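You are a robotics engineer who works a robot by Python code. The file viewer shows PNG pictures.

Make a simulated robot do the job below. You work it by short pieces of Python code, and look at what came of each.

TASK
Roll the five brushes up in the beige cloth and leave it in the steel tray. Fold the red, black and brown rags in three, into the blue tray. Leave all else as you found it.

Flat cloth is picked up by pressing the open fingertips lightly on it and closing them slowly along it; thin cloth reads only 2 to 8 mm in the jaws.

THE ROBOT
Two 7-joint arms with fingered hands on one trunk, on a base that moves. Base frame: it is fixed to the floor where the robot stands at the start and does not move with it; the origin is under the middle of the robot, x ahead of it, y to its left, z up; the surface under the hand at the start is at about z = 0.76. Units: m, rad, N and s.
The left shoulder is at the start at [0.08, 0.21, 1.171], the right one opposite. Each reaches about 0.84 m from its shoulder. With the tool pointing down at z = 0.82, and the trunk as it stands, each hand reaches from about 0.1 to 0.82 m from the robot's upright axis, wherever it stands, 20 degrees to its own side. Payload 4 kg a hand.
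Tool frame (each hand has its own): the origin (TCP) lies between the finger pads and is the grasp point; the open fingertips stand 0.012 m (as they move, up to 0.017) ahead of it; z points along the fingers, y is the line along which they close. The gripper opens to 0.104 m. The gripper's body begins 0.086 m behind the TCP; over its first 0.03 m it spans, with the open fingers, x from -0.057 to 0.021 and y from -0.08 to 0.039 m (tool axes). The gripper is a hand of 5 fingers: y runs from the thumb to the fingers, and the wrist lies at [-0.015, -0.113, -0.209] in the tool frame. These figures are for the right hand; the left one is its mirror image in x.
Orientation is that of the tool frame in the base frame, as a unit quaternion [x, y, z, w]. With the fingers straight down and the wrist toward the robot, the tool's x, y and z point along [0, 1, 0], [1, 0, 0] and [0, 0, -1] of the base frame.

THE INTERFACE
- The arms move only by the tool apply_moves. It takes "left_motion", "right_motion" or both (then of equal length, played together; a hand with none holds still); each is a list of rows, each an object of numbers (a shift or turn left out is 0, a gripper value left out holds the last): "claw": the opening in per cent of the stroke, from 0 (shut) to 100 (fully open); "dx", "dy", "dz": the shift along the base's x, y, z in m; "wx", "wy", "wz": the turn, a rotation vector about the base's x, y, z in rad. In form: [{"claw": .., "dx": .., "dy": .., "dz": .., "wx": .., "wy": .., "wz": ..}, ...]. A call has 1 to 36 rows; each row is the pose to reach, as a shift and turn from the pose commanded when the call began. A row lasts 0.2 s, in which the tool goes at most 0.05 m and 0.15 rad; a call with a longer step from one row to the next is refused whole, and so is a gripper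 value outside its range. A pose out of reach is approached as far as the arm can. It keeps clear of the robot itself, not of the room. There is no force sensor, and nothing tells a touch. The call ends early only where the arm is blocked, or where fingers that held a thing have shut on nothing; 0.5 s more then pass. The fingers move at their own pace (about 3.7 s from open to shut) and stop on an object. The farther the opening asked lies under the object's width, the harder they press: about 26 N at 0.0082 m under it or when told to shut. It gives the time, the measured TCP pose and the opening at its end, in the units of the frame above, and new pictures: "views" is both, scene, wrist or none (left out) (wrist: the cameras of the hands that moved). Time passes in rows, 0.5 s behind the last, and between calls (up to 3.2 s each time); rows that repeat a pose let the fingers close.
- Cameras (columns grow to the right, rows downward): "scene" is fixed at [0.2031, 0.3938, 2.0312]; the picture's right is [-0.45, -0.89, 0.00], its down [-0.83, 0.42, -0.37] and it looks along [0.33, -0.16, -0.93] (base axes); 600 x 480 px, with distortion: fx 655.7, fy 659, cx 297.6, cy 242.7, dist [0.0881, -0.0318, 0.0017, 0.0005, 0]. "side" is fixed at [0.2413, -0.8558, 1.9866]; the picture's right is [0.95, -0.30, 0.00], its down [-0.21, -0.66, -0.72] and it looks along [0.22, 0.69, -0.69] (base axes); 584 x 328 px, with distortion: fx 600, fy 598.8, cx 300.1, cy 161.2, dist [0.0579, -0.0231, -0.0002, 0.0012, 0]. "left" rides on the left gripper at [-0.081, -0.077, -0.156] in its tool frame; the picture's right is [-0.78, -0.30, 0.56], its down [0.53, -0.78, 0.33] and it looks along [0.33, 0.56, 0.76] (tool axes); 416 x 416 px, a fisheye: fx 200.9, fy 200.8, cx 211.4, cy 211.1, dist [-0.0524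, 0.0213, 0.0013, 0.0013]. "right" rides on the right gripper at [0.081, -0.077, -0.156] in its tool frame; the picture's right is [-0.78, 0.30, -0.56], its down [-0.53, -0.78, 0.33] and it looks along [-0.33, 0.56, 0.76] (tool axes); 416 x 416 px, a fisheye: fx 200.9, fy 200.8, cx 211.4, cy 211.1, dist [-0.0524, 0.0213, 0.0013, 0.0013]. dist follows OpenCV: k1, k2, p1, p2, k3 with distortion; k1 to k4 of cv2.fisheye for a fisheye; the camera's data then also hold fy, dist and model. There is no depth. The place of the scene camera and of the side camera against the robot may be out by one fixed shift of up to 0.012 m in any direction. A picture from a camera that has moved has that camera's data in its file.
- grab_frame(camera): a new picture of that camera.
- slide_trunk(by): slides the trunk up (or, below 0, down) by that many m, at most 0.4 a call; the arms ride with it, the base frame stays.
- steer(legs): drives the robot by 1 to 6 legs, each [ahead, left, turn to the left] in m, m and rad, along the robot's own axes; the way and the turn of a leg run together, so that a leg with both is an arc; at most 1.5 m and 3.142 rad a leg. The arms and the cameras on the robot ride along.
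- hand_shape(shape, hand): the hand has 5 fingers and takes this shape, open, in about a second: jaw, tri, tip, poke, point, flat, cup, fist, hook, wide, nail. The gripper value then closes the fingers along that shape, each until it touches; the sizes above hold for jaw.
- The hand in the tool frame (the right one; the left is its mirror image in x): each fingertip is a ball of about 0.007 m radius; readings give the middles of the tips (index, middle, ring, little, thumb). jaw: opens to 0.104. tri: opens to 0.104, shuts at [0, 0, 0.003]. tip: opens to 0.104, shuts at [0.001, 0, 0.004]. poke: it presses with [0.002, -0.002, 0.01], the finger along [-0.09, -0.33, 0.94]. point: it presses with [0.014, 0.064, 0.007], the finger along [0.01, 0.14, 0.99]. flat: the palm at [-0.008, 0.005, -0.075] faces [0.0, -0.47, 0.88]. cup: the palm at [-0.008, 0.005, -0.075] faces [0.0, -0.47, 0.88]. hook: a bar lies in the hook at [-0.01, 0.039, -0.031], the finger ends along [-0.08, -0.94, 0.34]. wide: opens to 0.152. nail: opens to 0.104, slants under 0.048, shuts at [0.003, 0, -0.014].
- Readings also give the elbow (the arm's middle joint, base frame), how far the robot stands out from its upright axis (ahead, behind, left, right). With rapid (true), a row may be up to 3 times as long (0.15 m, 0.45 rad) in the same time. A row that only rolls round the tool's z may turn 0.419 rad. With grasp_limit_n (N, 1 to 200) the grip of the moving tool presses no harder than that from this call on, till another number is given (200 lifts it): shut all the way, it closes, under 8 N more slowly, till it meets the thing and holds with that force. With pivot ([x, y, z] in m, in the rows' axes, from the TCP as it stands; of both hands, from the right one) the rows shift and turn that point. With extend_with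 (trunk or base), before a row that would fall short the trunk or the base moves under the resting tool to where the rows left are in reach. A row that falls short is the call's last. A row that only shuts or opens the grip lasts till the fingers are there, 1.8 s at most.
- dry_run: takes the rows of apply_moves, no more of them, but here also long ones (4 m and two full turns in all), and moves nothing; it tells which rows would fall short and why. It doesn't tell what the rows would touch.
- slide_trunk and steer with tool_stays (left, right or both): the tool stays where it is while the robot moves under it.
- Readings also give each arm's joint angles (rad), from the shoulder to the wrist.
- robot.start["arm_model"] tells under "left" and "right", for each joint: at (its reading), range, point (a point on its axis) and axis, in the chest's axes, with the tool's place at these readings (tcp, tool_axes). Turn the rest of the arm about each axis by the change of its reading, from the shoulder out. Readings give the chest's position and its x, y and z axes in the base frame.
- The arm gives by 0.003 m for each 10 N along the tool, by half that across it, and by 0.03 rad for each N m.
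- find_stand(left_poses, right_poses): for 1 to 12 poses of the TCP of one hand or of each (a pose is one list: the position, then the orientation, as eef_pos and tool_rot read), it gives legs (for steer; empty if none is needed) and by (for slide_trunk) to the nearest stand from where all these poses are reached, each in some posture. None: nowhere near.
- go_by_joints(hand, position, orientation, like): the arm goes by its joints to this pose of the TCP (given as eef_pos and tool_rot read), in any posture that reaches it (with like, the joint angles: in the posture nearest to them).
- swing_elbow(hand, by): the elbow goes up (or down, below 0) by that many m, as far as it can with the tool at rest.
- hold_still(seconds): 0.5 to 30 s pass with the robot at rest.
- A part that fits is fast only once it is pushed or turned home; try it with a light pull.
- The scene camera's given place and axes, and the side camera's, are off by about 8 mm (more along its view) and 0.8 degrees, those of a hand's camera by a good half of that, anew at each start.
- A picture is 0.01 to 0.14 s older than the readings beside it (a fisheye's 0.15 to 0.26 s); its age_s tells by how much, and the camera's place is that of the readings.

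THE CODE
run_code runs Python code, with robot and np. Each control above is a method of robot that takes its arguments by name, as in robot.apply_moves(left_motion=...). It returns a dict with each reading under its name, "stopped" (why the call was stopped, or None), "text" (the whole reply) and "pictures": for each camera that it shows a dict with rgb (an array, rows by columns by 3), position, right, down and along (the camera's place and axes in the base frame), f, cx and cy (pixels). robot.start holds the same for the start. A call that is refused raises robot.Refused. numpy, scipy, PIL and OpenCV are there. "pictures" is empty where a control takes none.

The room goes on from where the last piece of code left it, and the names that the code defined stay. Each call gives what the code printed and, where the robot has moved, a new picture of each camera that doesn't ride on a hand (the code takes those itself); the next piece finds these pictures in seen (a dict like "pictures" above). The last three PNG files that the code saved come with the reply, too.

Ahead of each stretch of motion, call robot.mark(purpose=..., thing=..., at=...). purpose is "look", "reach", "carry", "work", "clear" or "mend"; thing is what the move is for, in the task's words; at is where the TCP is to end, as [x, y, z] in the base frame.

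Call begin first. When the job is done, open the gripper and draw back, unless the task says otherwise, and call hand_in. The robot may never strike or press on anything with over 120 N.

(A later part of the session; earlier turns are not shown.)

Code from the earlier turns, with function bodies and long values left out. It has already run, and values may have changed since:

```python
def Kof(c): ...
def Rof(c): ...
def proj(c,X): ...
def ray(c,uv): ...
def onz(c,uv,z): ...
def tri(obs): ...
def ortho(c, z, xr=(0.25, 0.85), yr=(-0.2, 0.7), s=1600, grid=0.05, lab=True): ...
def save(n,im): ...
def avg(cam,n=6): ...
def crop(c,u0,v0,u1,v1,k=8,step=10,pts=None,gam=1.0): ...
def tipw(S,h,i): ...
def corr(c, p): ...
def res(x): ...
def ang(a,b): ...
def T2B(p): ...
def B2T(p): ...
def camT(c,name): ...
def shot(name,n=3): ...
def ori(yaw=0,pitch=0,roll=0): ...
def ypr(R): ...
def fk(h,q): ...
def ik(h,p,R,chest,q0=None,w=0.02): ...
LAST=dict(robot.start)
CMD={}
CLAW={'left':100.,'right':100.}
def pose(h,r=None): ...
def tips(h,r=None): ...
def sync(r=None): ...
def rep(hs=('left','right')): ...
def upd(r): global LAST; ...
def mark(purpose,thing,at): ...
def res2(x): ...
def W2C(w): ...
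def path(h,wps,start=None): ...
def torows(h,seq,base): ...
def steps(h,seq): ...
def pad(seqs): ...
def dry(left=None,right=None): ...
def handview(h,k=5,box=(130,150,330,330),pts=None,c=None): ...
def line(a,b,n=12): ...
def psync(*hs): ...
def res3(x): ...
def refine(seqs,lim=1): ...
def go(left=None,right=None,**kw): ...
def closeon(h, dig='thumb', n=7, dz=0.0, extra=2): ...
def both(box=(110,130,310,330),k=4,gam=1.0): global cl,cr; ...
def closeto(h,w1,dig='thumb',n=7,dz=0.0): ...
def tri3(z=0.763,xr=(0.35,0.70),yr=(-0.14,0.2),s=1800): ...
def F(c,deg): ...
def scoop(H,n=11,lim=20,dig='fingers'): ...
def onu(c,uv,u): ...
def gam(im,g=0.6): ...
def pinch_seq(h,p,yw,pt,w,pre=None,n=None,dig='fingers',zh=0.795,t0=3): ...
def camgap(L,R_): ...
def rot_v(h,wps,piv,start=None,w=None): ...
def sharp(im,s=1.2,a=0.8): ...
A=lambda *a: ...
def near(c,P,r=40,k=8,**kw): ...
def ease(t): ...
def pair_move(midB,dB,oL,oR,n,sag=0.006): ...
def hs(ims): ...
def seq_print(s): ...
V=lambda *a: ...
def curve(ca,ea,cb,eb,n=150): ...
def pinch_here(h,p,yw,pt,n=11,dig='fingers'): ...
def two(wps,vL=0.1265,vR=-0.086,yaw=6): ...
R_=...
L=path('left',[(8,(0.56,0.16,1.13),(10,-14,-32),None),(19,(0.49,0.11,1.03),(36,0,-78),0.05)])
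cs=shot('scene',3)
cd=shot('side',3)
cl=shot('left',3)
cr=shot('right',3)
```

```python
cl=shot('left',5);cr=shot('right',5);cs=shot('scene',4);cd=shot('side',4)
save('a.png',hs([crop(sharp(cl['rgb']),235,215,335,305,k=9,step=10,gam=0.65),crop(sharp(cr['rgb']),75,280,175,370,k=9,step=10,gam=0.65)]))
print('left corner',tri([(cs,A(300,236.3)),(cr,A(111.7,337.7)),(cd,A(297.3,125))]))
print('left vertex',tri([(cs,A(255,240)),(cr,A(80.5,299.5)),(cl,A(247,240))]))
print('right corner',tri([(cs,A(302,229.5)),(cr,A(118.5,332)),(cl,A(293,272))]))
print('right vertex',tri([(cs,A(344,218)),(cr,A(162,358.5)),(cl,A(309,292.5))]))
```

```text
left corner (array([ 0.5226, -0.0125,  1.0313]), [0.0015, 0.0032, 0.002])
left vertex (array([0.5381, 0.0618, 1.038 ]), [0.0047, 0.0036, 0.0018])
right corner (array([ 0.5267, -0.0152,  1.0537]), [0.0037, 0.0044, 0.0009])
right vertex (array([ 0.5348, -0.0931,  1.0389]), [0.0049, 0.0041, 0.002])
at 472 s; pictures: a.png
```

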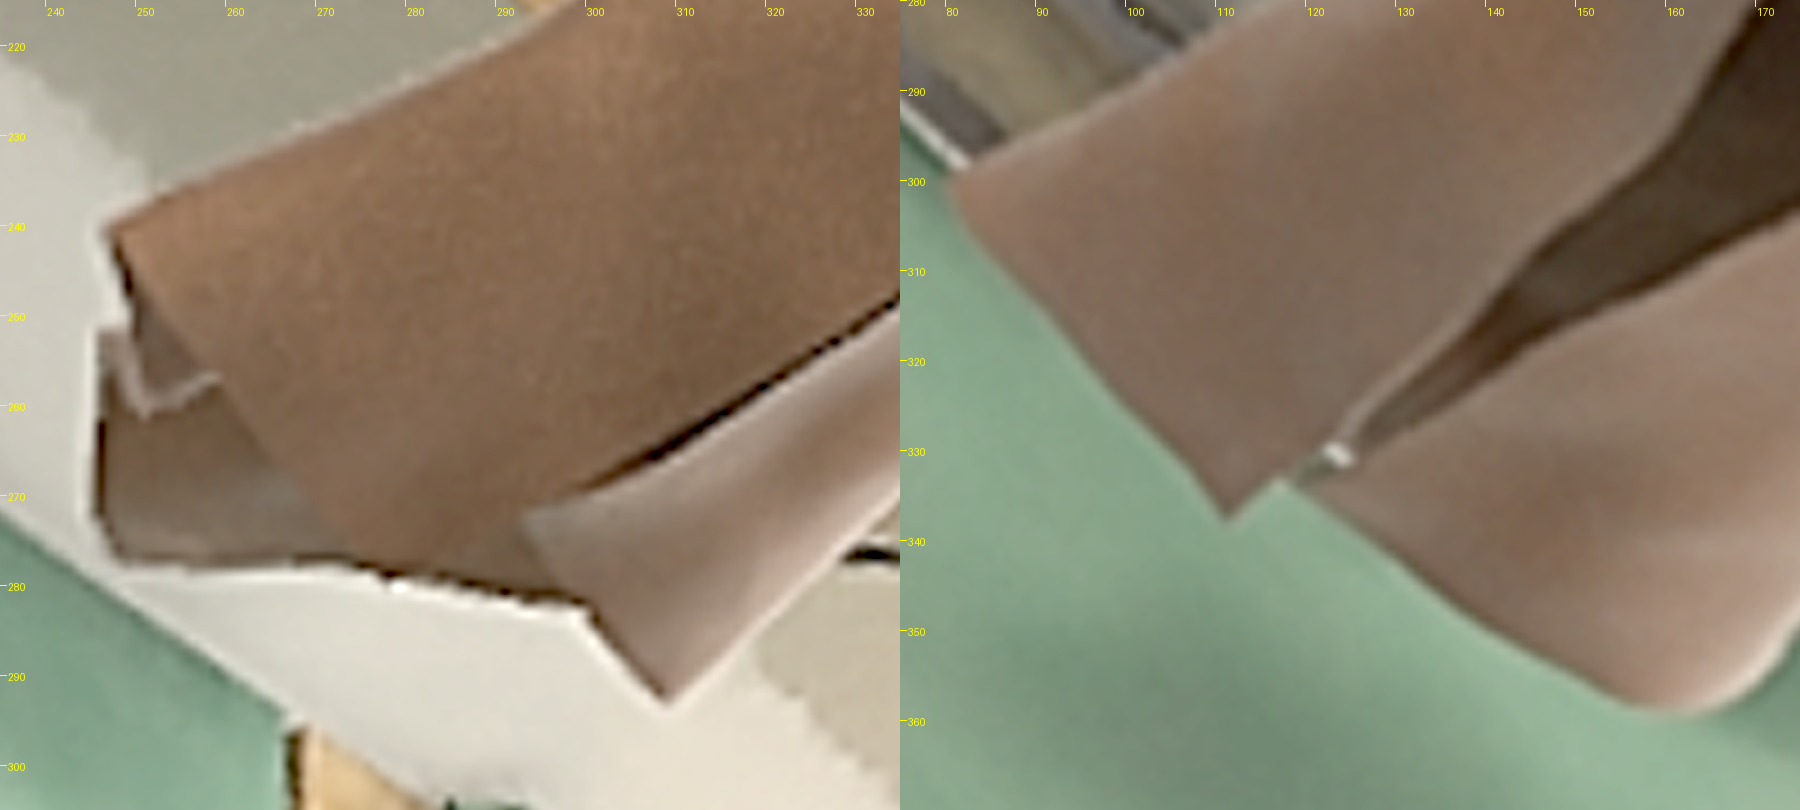

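```python
print('left corner',tri([(cl,A(278.5,279.5)),(cr,A(111.5,338))]),tri([(cl,A(278.5,279.5)),(cr,A(111.5,338)),(cd,A(297.3,125))]))
print('left vertex',tri([(cr,A(80.5,300)),(cl,A(247,240))]))
print('right corner',tri([(cr,A(116.5,332.5)),(cl,A(292.5,272))]))
print('right vertex',tri([(cr,A(160,359)),(cl,A(309,293))]))
X=curve(cl,[(255,251),(263,261),(271,271)],cr,[(80.5,300),(88,311),(97,321),(104,329),(111.5,338)])
X=curve(cl,[(286,274),(297,269),(310,263),(325,253)],cr,[(111.5,338),(117,333),(123,328),(130,322),(138,314),(146,306),(158,298),(165,286)])
top=pose('right')[0]
def on_sphere(c,uv,r):
    d=ray(c,A(*uv))[0];o=c['position']-top;b=d@o;q=b*b-(o@o-r*r)
    return np.round(c['position']+d*(-b+np.sqrt(q)),3) if q>0 else None, np.round(c['position']+d*(-b-np.sqrt(q)),3) if q>0 else None, round(np.sqrt(o@o-b*b),3)
for uv,rs in [((251,260.5),(0.25,0.26)),((247,251.5),(0.27,0.29)),((247,277),(0.30,0.315,0.33)),((275,278),(0.26,0.28)),((300,282),(0.24,0.25))]:
    print(uv,[on_sphere(cl,uv,r) for r in rs])
print(cl['position'])
```

```text
left corner (array([ 0.5245, -0.0112,  1.0305]), [0.0007, 0.0007]) (array([ 0.5231, -0.0112,  1.0304]), [0.0004, 0.002, 0.0024])
left vertex (array([0.5418, 0.0623, 1.0363]), [0.0005, 0.0005])
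right corner (array([ 0.5259, -0.012 ,  1.0541]), [0.002, 0.002])
right vertex (array([ 0.5365, -0.0932,  1.0379]), [0.0001, 0.0001])
(255, 251) [ 87.5 310.3] [0.5373 0.0438 1.0337] [0.0001, 0.0001]
(263, 261) [ 96.2 320.1] [0.5348 0.0243 1.0311] [0.0, 0.0]
(271, 271) [104.9 330. ] [0.5306 0.0044 1.0292] [0.0, 0.0]
(286, 274) [114.1 335.7] [ 0.5255 -0.0111  1.0438] [0.0001, 0.0001]
(297, 269) [116.7 333.3] [ 0.5228 -0.011   1.062 ] [0.0001, 0.0001]
(310, 263) [120.  330.5] [ 0.5196 -0.0111  1.0824] [0.0001, 0.0001]
(325, 253) [127.1 324.5] [ 0.5213 -0.0126  1.1059] [0.0, 0.0]
(251, 260.5) [(array([0.554, 0.022, 1.007]), array([0.42 , 0.118, 1.098]), np.float64(0.232)), (array([0.571, 0.01 , 0.995]), array([0.403, 0.13 , 1.109]), np.float64(0.232))]
(247, 251.5) [(array([0.595, 0.013, 0.988]), array([0.391, 0.143, 1.12 ]), np.float64(0.232)), (array([ 0.622, -0.004,  0.971]), array([0.364, 0.16 , 1.137]), np.float64(0.232))]
(247, 277) [(array([ 0.583, -0.026,  0.953]), array([0.351, 0.167, 1.143]), np.float64(0.241)), (array([ 0.599, -0.039,  0.94 ]), array([0.336, 0.18 , 1.156]), np.float64(0.241)), (array([ 0.613, -0.051,  0.928]), array([0.321, 0.192, 1.168]), np.float64(0.241))]
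(275, 278) [(array([ 0.576, -0.057,  0.994]), array([0.391, 0.126, 1.118]), np.float64(0.216)), (array([ 0.597, -0.078,  0.979]), array([0.369, 0.147, 1.133]), np.float64(0.216))]
(300, 282) [(array([ 0.573, -0.098,  1.022]), array([0.402, 0.103, 1.117]), np.float64(0.195)), (array([ 0.583, -0.11 ,  1.016]), array([0.392, 0.115, 1.123]), np.float64(0.195))]
[0.3417 0.1746 1.1511]
at 472 s; pictures: none, as the robot has not moved
```

```python
G=V(0.527,0.003,1.044)
for o in [(-3,20,-140),(5,15,-140)]:
    R=ori(*o);z=R.apply([0,0,1]);pre=G-0.030*z-V(0.003,0,0.008)
    L=path('left',[(7,(0.485,0.068,1.008),(18,9,-112),None),(14,pre,o,0.032),(18,G,None,None)])
    print(o,'z',np.round(z,2),'y',np.round(R.apply([0,1,0]),2),np.round(pre,3),np.round(pre+R.apply([0.015,-0.113,-0.209]),3),'cam',np.round(G+R.apply([-0.081,-0.077,-0.156]),3));dry(L,None)
```

```text
(-3, 20, -140) z [ 0.23 -0.66  0.72] y [ 0.94 -0.05 -0.34] [0.517 0.023 1.014] [0.36  0.154 0.894] cam [0.44  0.17  1.007]
{'left': array([0.012, 0.126])} 18
every row is in reach
left fingertips at the last pose, as now bent (base frame): [[0.604, 0.199, 1.041], [0.598, 0.188, 1.03], [0.59, 0.179, 1.017], [0.585, 0.176, 0.999], [0.542, 0.209, 1.058]]
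(5, 15, -140) z [ 0.25 -0.62  0.74] y [ 0.96  0.08 -0.26] [0.516 0.022 1.014] [0.353 0.131 0.879] cam [0.421 0.157 0.999]
{'left': array([0.012, 0.126])} 18
every row is in reach
left fingertips at the last pose, as now bent (base frame): [[0.605, 0.204, 1.043], [0.601, 0.191, 1.033], [0.596, 0.181, 1.019], [0.593, 0.178, 1.001], [0.541, 0.205, 1.055]]
at 472 s; pictures: scene, side
```

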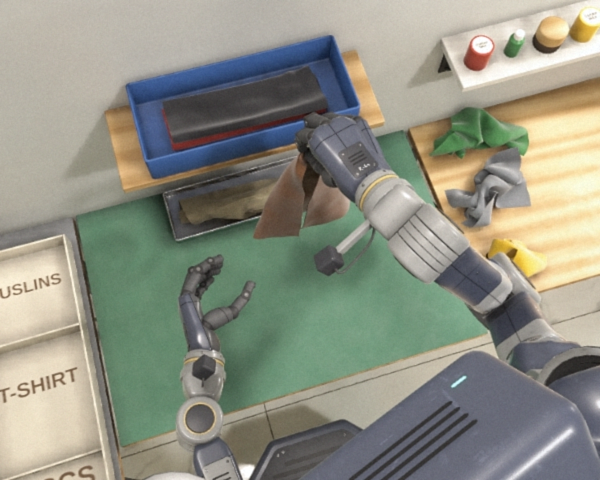

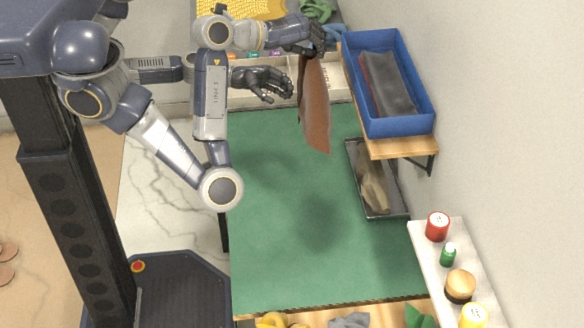

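```python
o=(0,20,-140);R=ori(*o);z=R.apply([0,0,1]);pre=G-0.028*z-V(0.004,0,0.010)
L=path('left',[(7,(0.485,0.062,1.006),(18,9,-112),None),(14,pre,o,0.032)])
mark('reach','brown rag, second corner',G)
go(L,None)
cs=shot('scene',3);cd=shot('side',3);cl=shot('left',3);cr=shot('right',3)
save('a.png',hs([crop(cl,140,170,290,310,k=6,step=10,gam=0.7),crop(cr,40,260,190,400,k=6,step=10,gam=0.7)]))
save('b.png',hs([near(cs,(0.53,0.0,1.04),50,7.5,step=20,gam=0.8),near(cd,(0.53,0.0,1.04),50,7.5,step=20,gam=0.8)]))
```

```text
left [0.5147 0.0206 1.0144] ypr [   0.1   20.1 -140.2] w 0.0329 err [-1.  -0.4  0.6] q [ 0.56 -0.11 -0.8   1.14  2.71 -0.93 -0.39] elb [0.09 0.22 1.02]
wall 10s clock 474.7
at 475 s; pictures: scene, side, a.png, b.png
```

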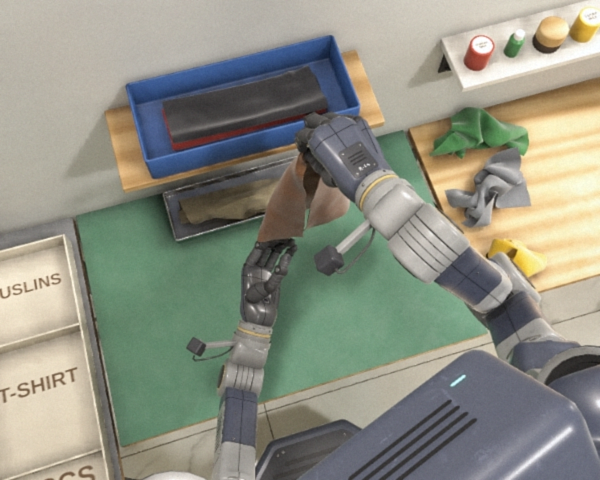

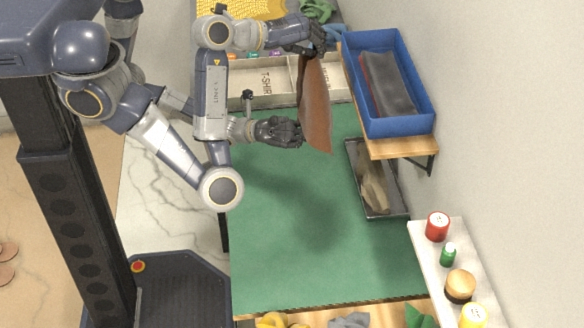

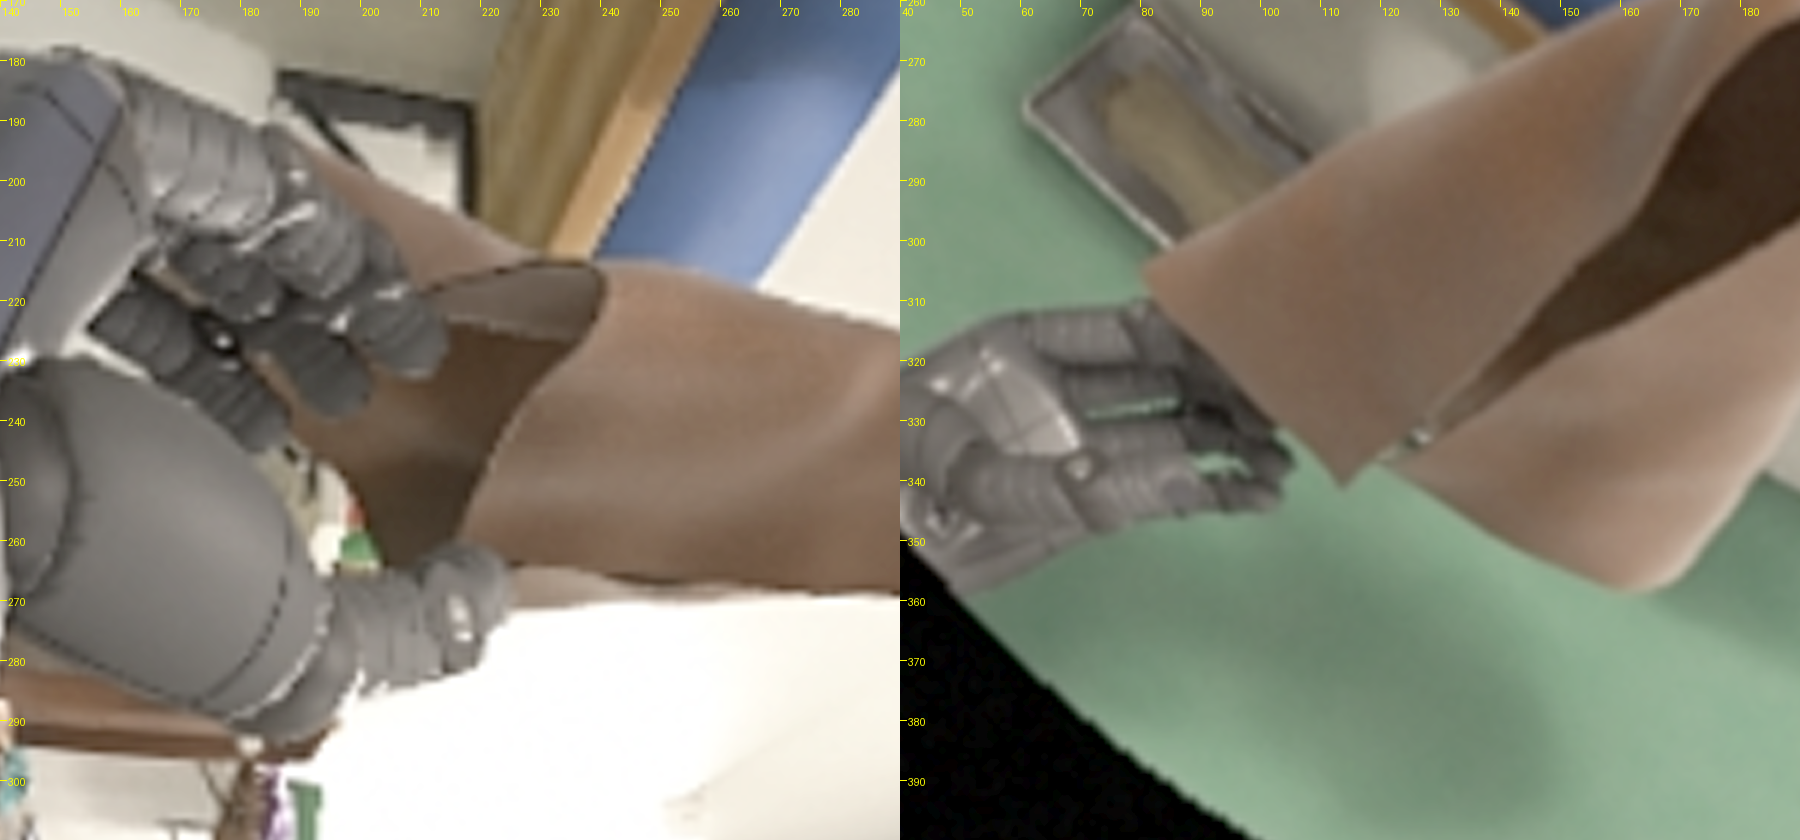

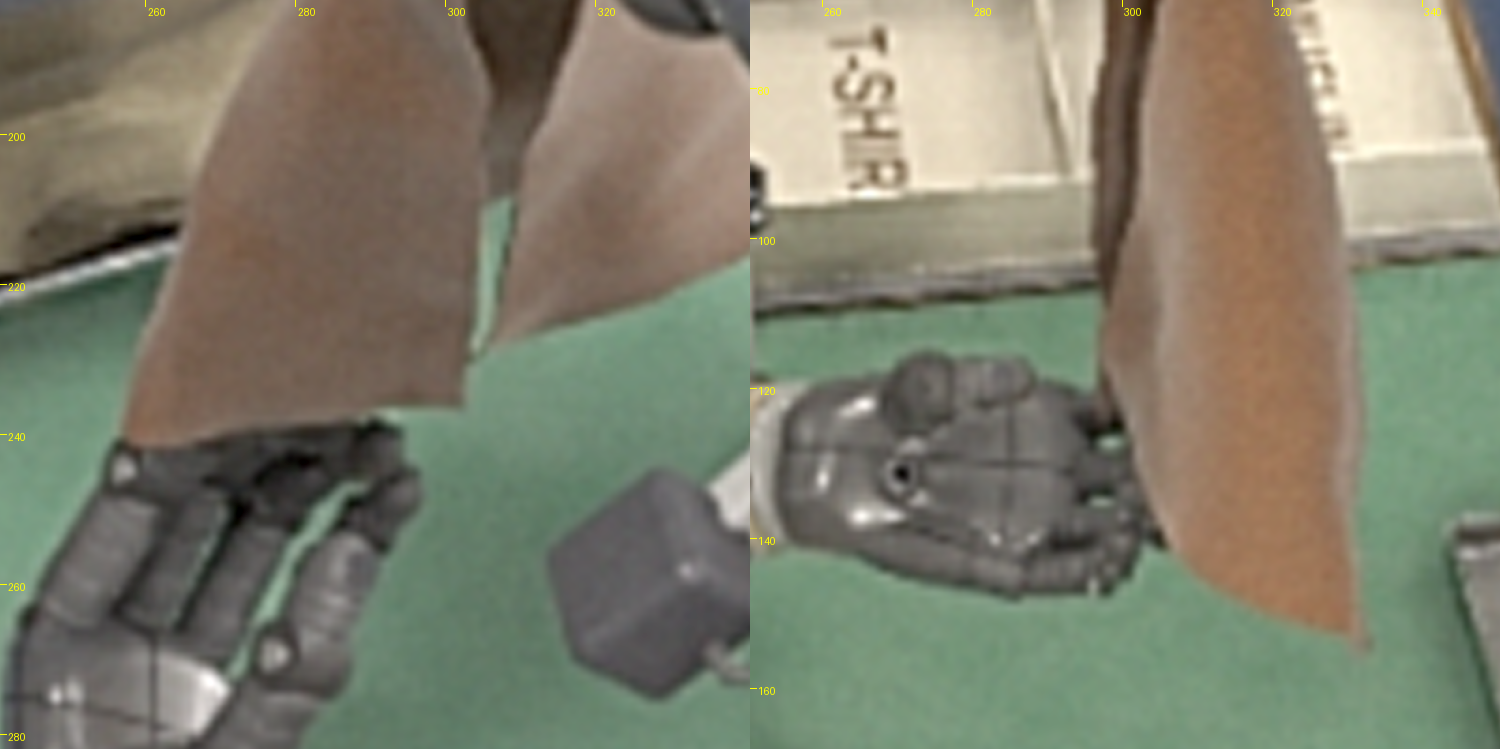

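```python
print('corner',tri([(cs,A(302.7,236.2)),(cr,A(113.7,341)),(cd,A(297.3,125))]))
X=curve(cr,[(88,313),(97,322),(104,330),(110,337),(113.5,341)],cl,[(240,222),(235,229),(228,235),(222,246),(218,256),(215,263),(213.5,267)])
print(np.round(tips('left'),4))
G2=V(0.5265,-0.001,1.0435)
L=path('left',[(2,(0.521,0.010,1.024),None,None),(5,G2,None,0.030)])
go(L,None)
cs=shot('scene',2);cl=shot('left',3);cr=shot('right',3)
save('a.png',hs([crop(cl,140,170,290,310,k=6,step=10,gam=0.7),crop(cr,40,260,190,400,k=6,step=10,gam=0.7)]))
print(proj(cl,pose('left')[0][None]),proj(cr,pose('left')[0][None]))
```

```text
corner (array([ 0.5205, -0.0168,  1.0339]), [0.0012, 0.0014, 0.0001])
(88, 313) [236.8 226.5] [0.5323 0.0404 1.0374] [0.0, 0.0]
(97, 322) [227.2 236.5] [0.5318 0.0213 1.0333] [0.0001, 0.0001]
(104, 330) [221.9 246.2] [0.5284 0.0055 1.0321] [0.0001, 0.0001]
(110, 337) [218.5 254.7] [ 0.5244 -0.0079  1.032 ] [0.0, 0.0]
(113.5, 341) [216.7 259. ] [ 0.5222 -0.0156  1.0319] [0.0001, 0.0001]
[[ 0.5388  0.0225  1.0129]
 [ 0.5357  0.0088  1.0027]
 [ 0.5311 -0.0005  0.9891]
 [ 0.5252 -0.0041  0.9718]
 [ 0.4926  0.0187  1.0254]]
left [ 0.526  -0.0014  1.0444] ypr [   0.1   20.  -140.1] w 0.0301 err [-0.5 -0.4  0.9] q [ 0.54 -0.08 -0.89  1.23  2.81 -0.8  -0.45] elb [0.1  0.23 1.02]
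wall 5s clock 476.1
[[209.1924 248.0797]] [[108.9575 331.3624]]
at 477 s; pictures: scene, side, a.png
```

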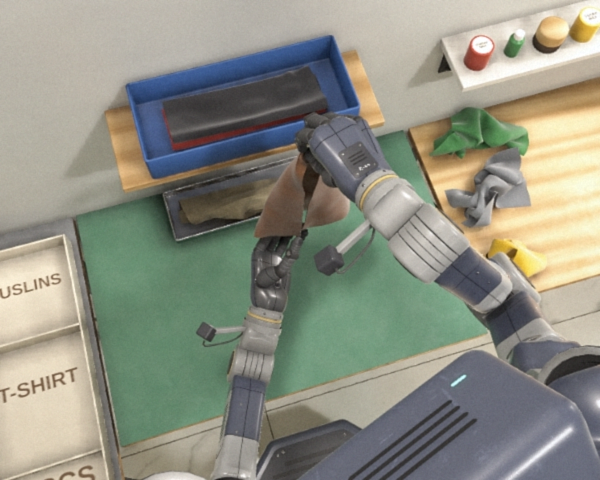

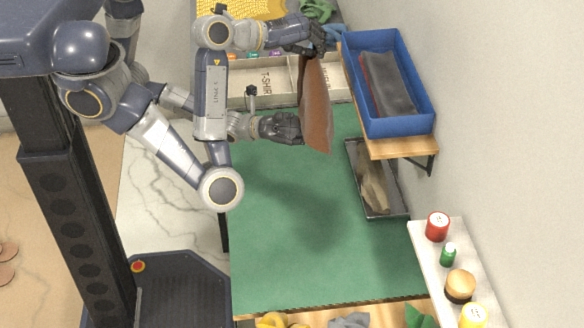

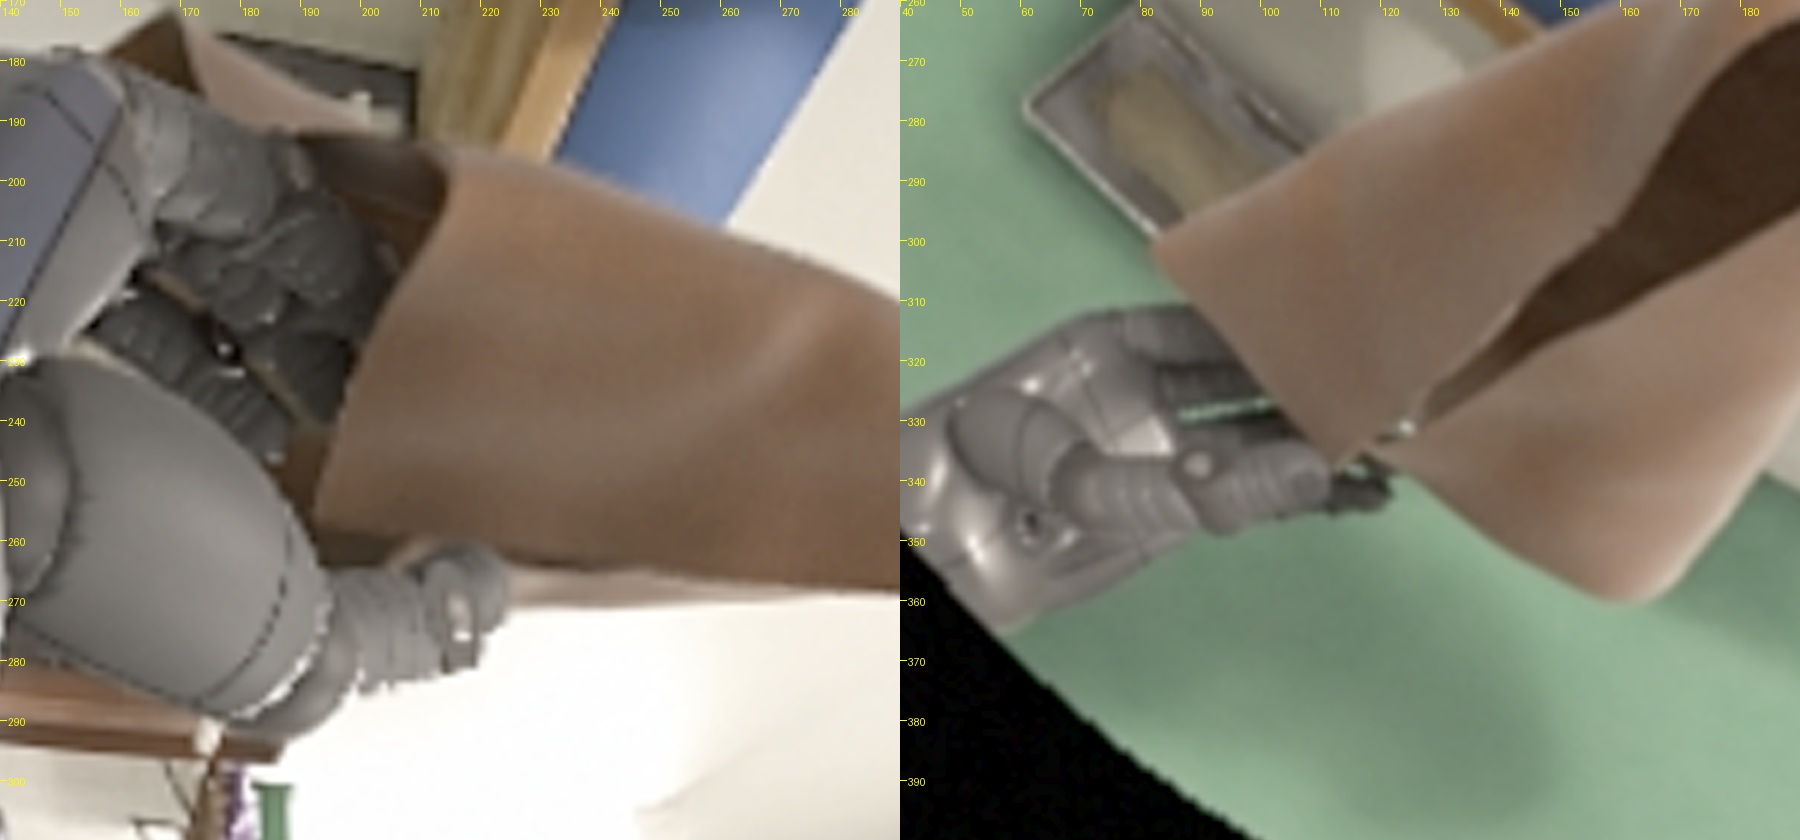

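```python
print(tri([(cl,A(193,257.5)),(cr,A(111.5,338.5))]))
L=path('left',[(2,(0.526,0.004,1.043),None,0.020),(6,None,None,0.0)])
go(L,None,grasp_limit_n=10)
cl=shot('left',3);cr=shot('right',3)
save('a.png',hs([crop(cl,140,170,290,310,k=6,step=10,gam=0.7),crop(cr,40,260,190,400,k=6,step=10,gam=0.7)]))
print('dist',np.linalg.norm(pose('left')[0]-pose('right')[0]))
L,R_=pair_move((0.580,0.025,1.06),(0,0.200,0),(-15,-25,-10),(10,-30),25,sag=0.012)
dry(L,R_);print(camgap(L,R_))
```

```text
(array([ 0.5212, -0.0124,  1.0315]), [0.0028, 0.0028])
left [0.5257 0.0036 1.0438] ypr [   0.1   20.  -140.1] w 0.0050 err [-0.3 -0.4  0.8] q [ 0.54 -0.09 -0.86  1.23  2.78 -0.81 -0.42] elb [0.09 0.23 1.02]
wall 13s clock 481.4
dist 0.21150172576128076
{'left': array([0.009, 0.14 ]), 'right': array([0.012, 0.007])} 25
every row is in reach
left fingertips at the last pose, as now bent (base frame): [[0.652, 0.306, 1.062], [0.659, 0.321, 1.06], [0.664, 0.338, 1.059], [0.669, 0.354, 1.068], [0.644, 0.316, 1.059]]
right fingertips at the last pose, as now bent (base frame): [[0.621, 0.125, 1.063], [0.621, 0.108, 1.064], [0.619, 0.091, 1.064], [0.613, 0.077, 1.076], [0.607, 0.12, 1.058]]
0.1330395810218767
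at 482 s; pictures: scene, side, a.png
```

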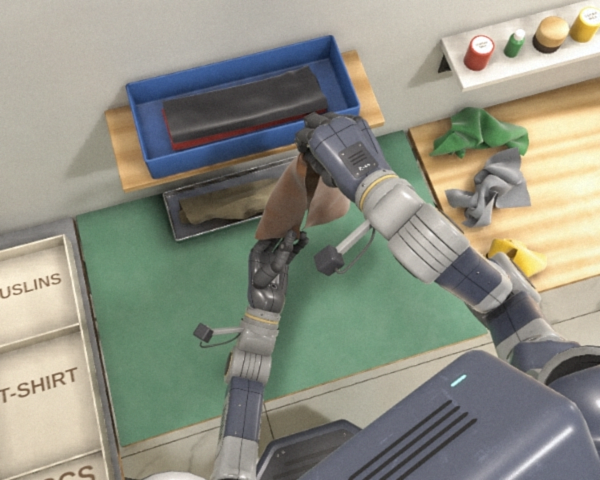

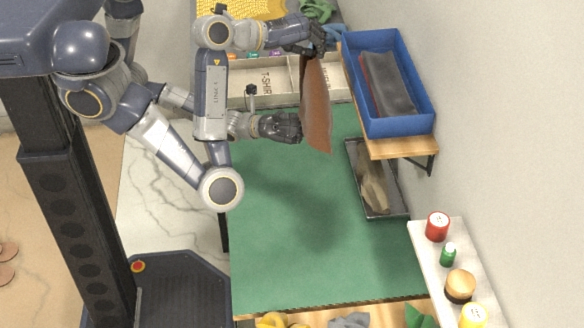

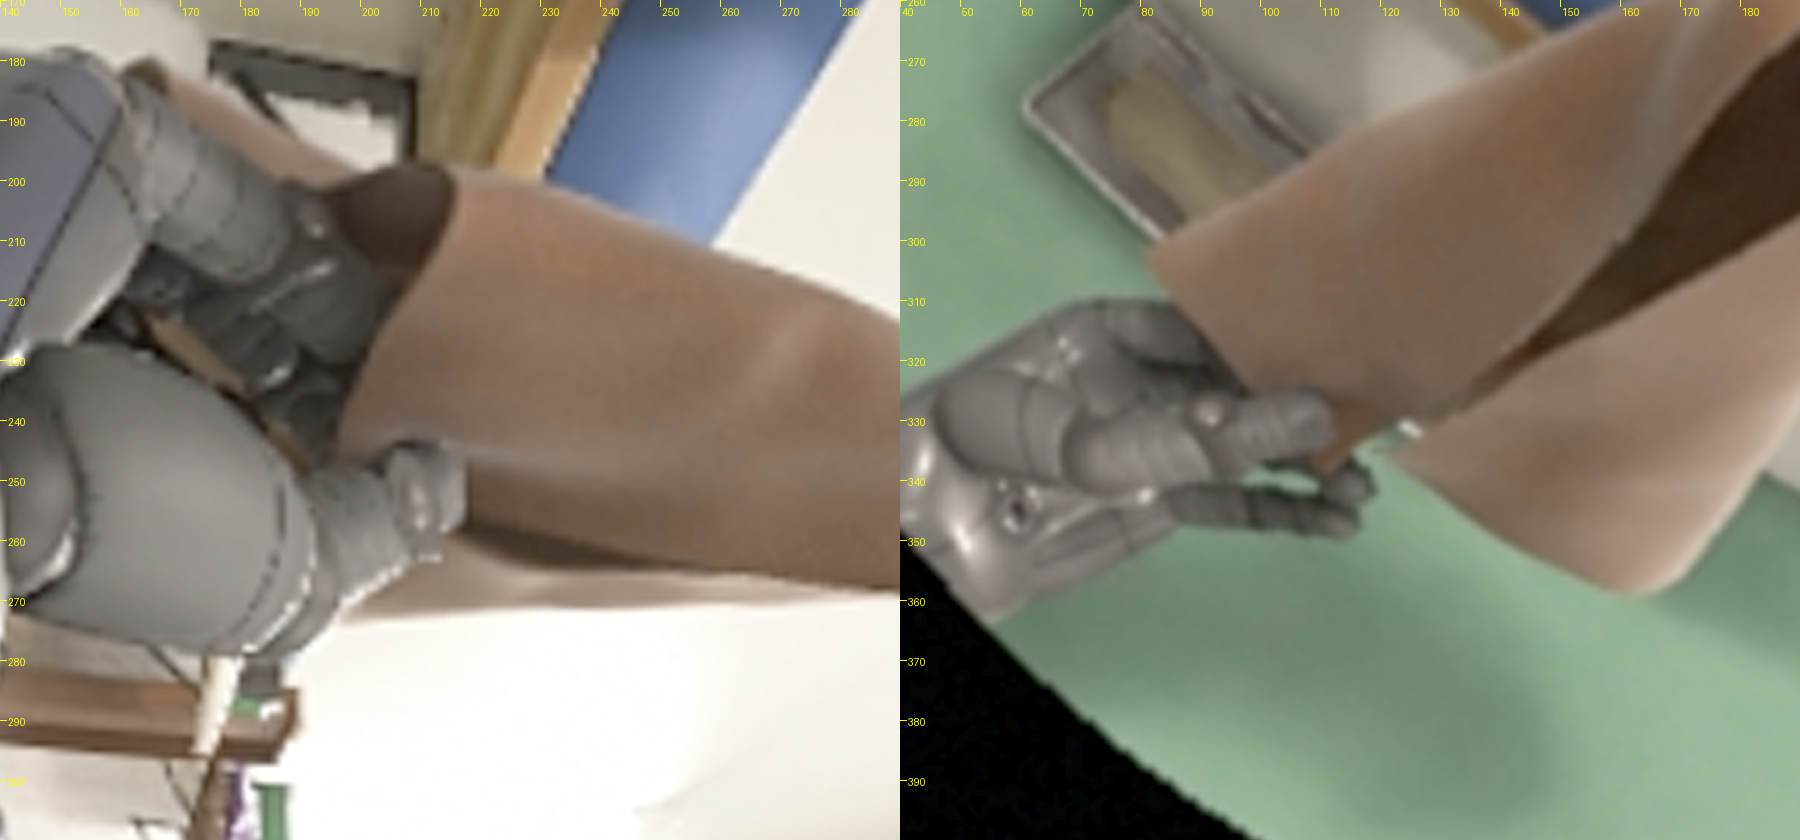

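```python
mark('work','brown rag',L[-1][0])
go(L,R_)
cd=shot('side',3);cs=shot('scene',3);cl=shot('left',3);cr=shot('right',3)
save('a.png',hs([crop(cl,170,130,416,400,k=3.6,step=20,gam=0.8),crop(cr,6,130,252,400,k=3.6,step=20,gam=0.8)]))
save('b.png',hs([near(cs,(0.58,0.025,0.98),80,5,step=20,gam=0.8),near(cd,(0.58,0.025,0.98),80,5,step=20,gam=0.8)]))
```

```text
STOPPED stopped in row 20 (right hand): the held thing left the tool; the commanded pose is now the measured one clock: 486.2
left_eef_pos: [0.6372, 0.3101, 1.0554]
left_tool_rot: [0.797, 0.522, -0.074, 0.295]
left_grip_width: 0.0028
left_shape: jaw
left_fingertips: [[-0.0066, 0.0087, 0.0043], [0.0107, 0.0078, 0.003], [0.0273, 0.0038, 0.0006], [0.0428, 0.006, -0.0121], [-0.0004, -0.0015, 0.001]]
left_joint angles: [0.503, 0.147, -0.471, 1.918, 0.651, -1.045, -0.075]
left_elbow: [0.25, 0.517, 1.0211]
right_ee
left [0.5722 0.118  1.0554] ypr [ -7.6 -23.1 -27.6] w 0.0028 err [-7.8 -7.  -4.6] q [ 0.5   0.15 -0.47  1.92  0.65 -1.04 -0.08] elb [0.15 0.25 1.02]
right [ 0.5769 -0.0762  1.0878] ypr [ 10.1 -30.6   0.5] w 0.0000 err [-3.1 -1.2 27.8] q [ 0.58  0.2  -0.9   2.06 -0.05 -1.02  0.23] elb [ 0.16 -0.23  1.02]
STOPPED stopped in row 20 (right hand): the held thing left the tool; the commanded pose is now the measured one
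at 489 s; pictures: scene, side, a.png, b.png
```

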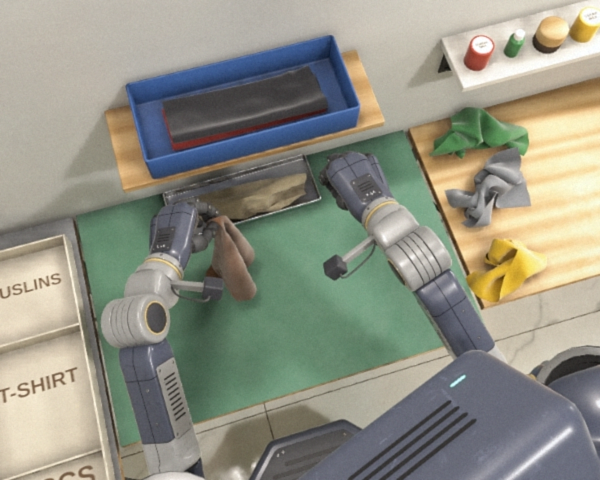

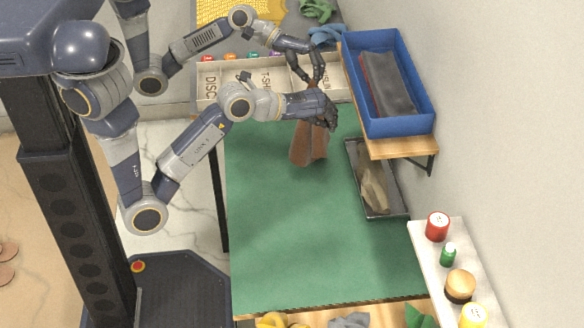

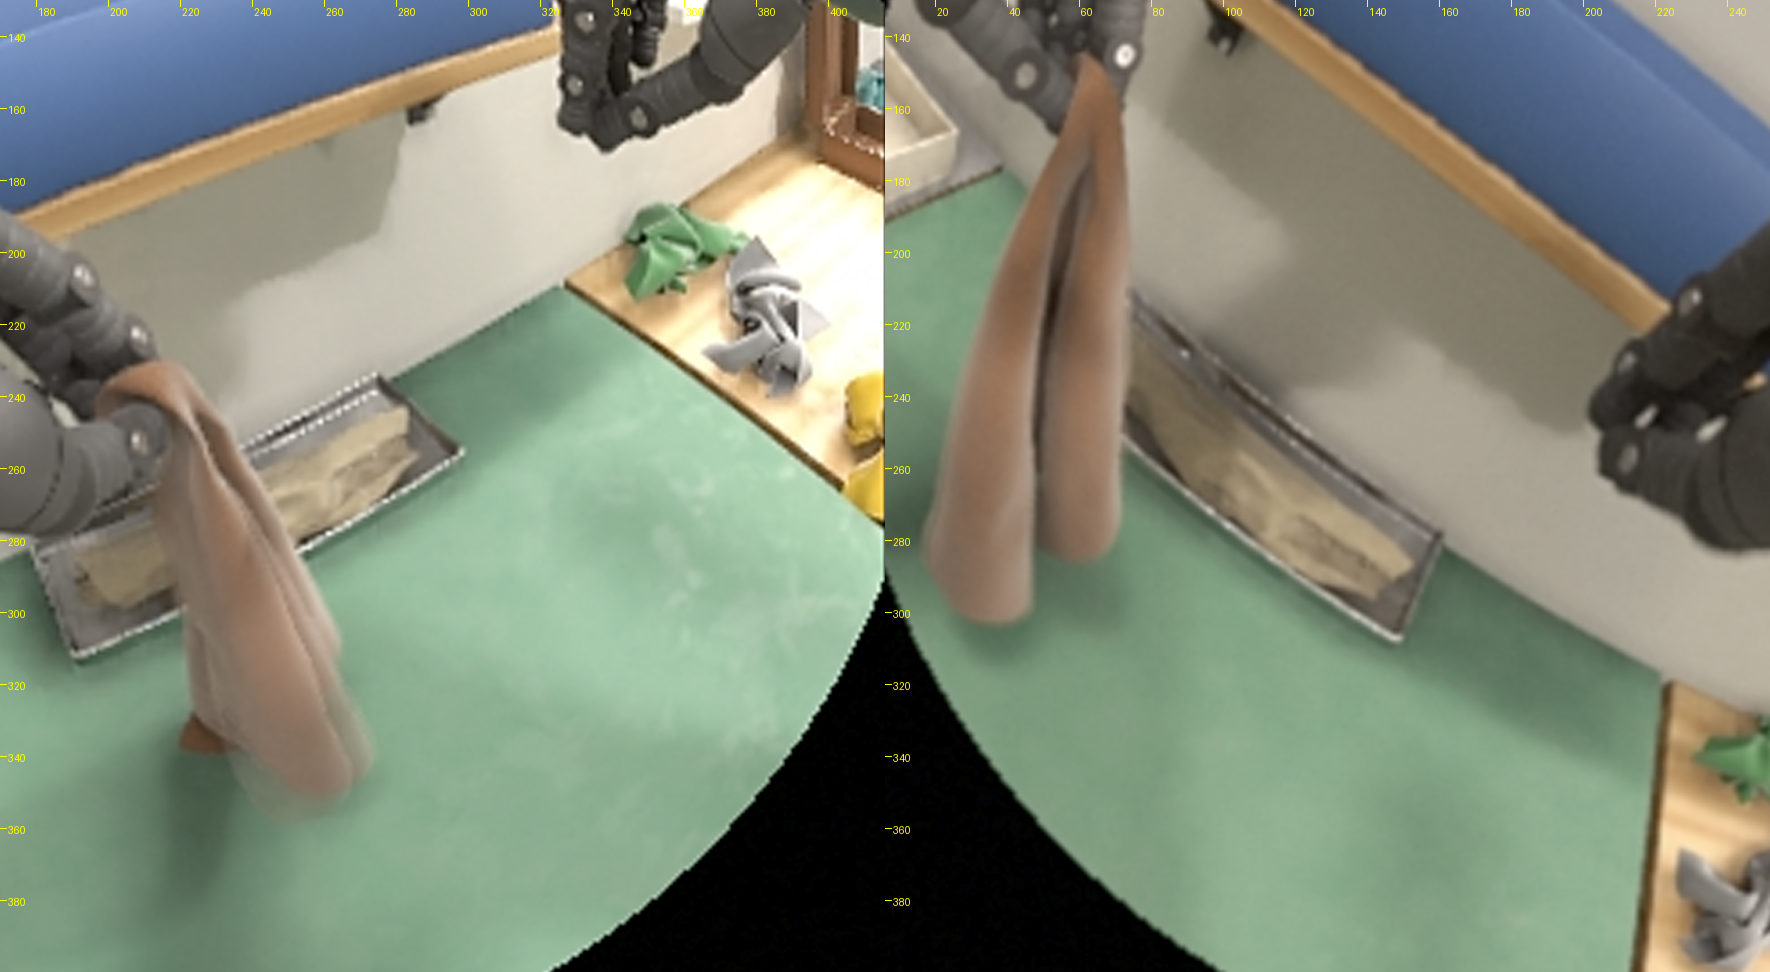

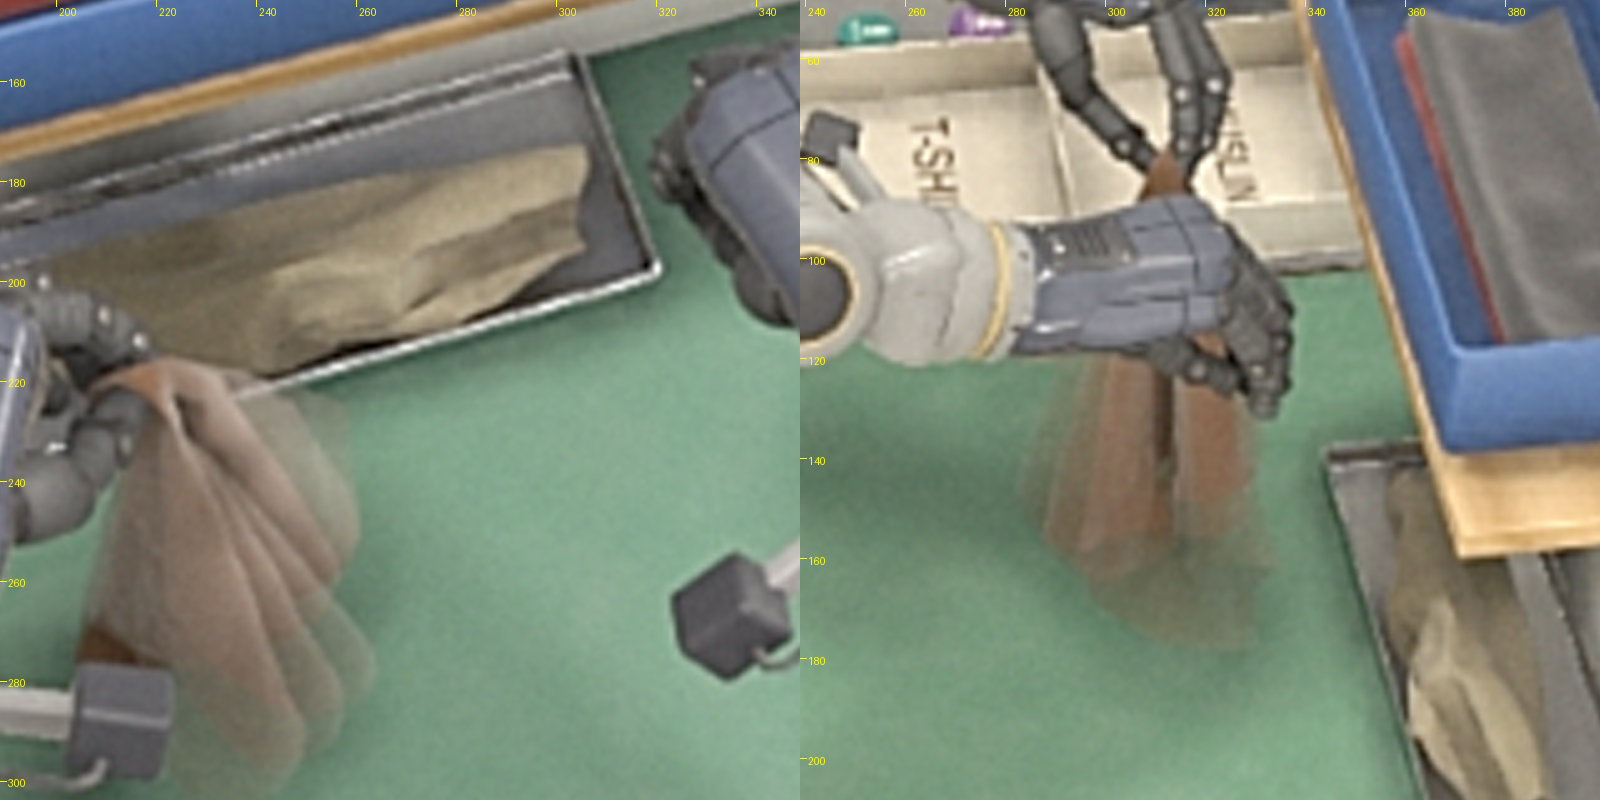

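```python
sync();print(CMD['left'][0],ypr(CMD['left'][1]),CLAW)
CLAW['left']=0.0;CLAW['right']=0.0
L=path('left',[(12,(0.55,0.085,1.26),(-12,-30,-20),None)])
R_=path('right',[(7,(0.535,-0.085,1.05),(-12,-14,35),0.03),(15,(0.49,-0.065,1.02),(-36,0,78),0.05)])
print(camgap(*pad({'left':L,'right':R_})[0].values()))
mark('mend','brown rag',(0.55,0.085,1.26))
go(L,R_)
cd=shot('side',3);cs=shot('scene',3);cl=shot('left',3);cr=shot('right',3)
cd=shot('side',3);cs=shot('scene',3);cl=shot('left',3);cr=shot('right',3)
save('a.png',hs([crop(cl,170,200,350,400,k=4.5,step=20,gam=0.8),crop(cr,0,150,240,400,k=3.7,step=20,gam=0.8)]))
save('b.png',hs([near(cs,(0.55,0.08,1.08),70,5.5,step=20,gam=0.8),near(cd,(0.55,0.08,1.08),75,5.2,step=20,gam=0.8)]))
```

```text
[0.5722 0.118  1.0554] [ -7.6006 -23.1349 -27.587 ] {'left': 0.0, 'right': 0.0}
0.16162184972500876
left [0.5502 0.0849 1.2601] ypr [-12.  -29.9 -19.8] w 0.0031 err [ 0.2 -0.1  0.1] q [ 0.31  0.76 -0.46  2.16  0.53 -1.54  0.46] elb [0.32 0.3  1.09]
right [ 0.49   -0.0655  1.02  ] ypr [-36.1   0.2  78.2] w 0.0487 err [ 0.  -0.5 -0. ] q [ 0.43 -0.53 -0.32  1.94  1.31 -0.42 -0.09] elb [-0.02 -0.12  1.07]
wall 12s clock 493.1
at 493 s; pictures: scene, side, a.png, b.png
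```

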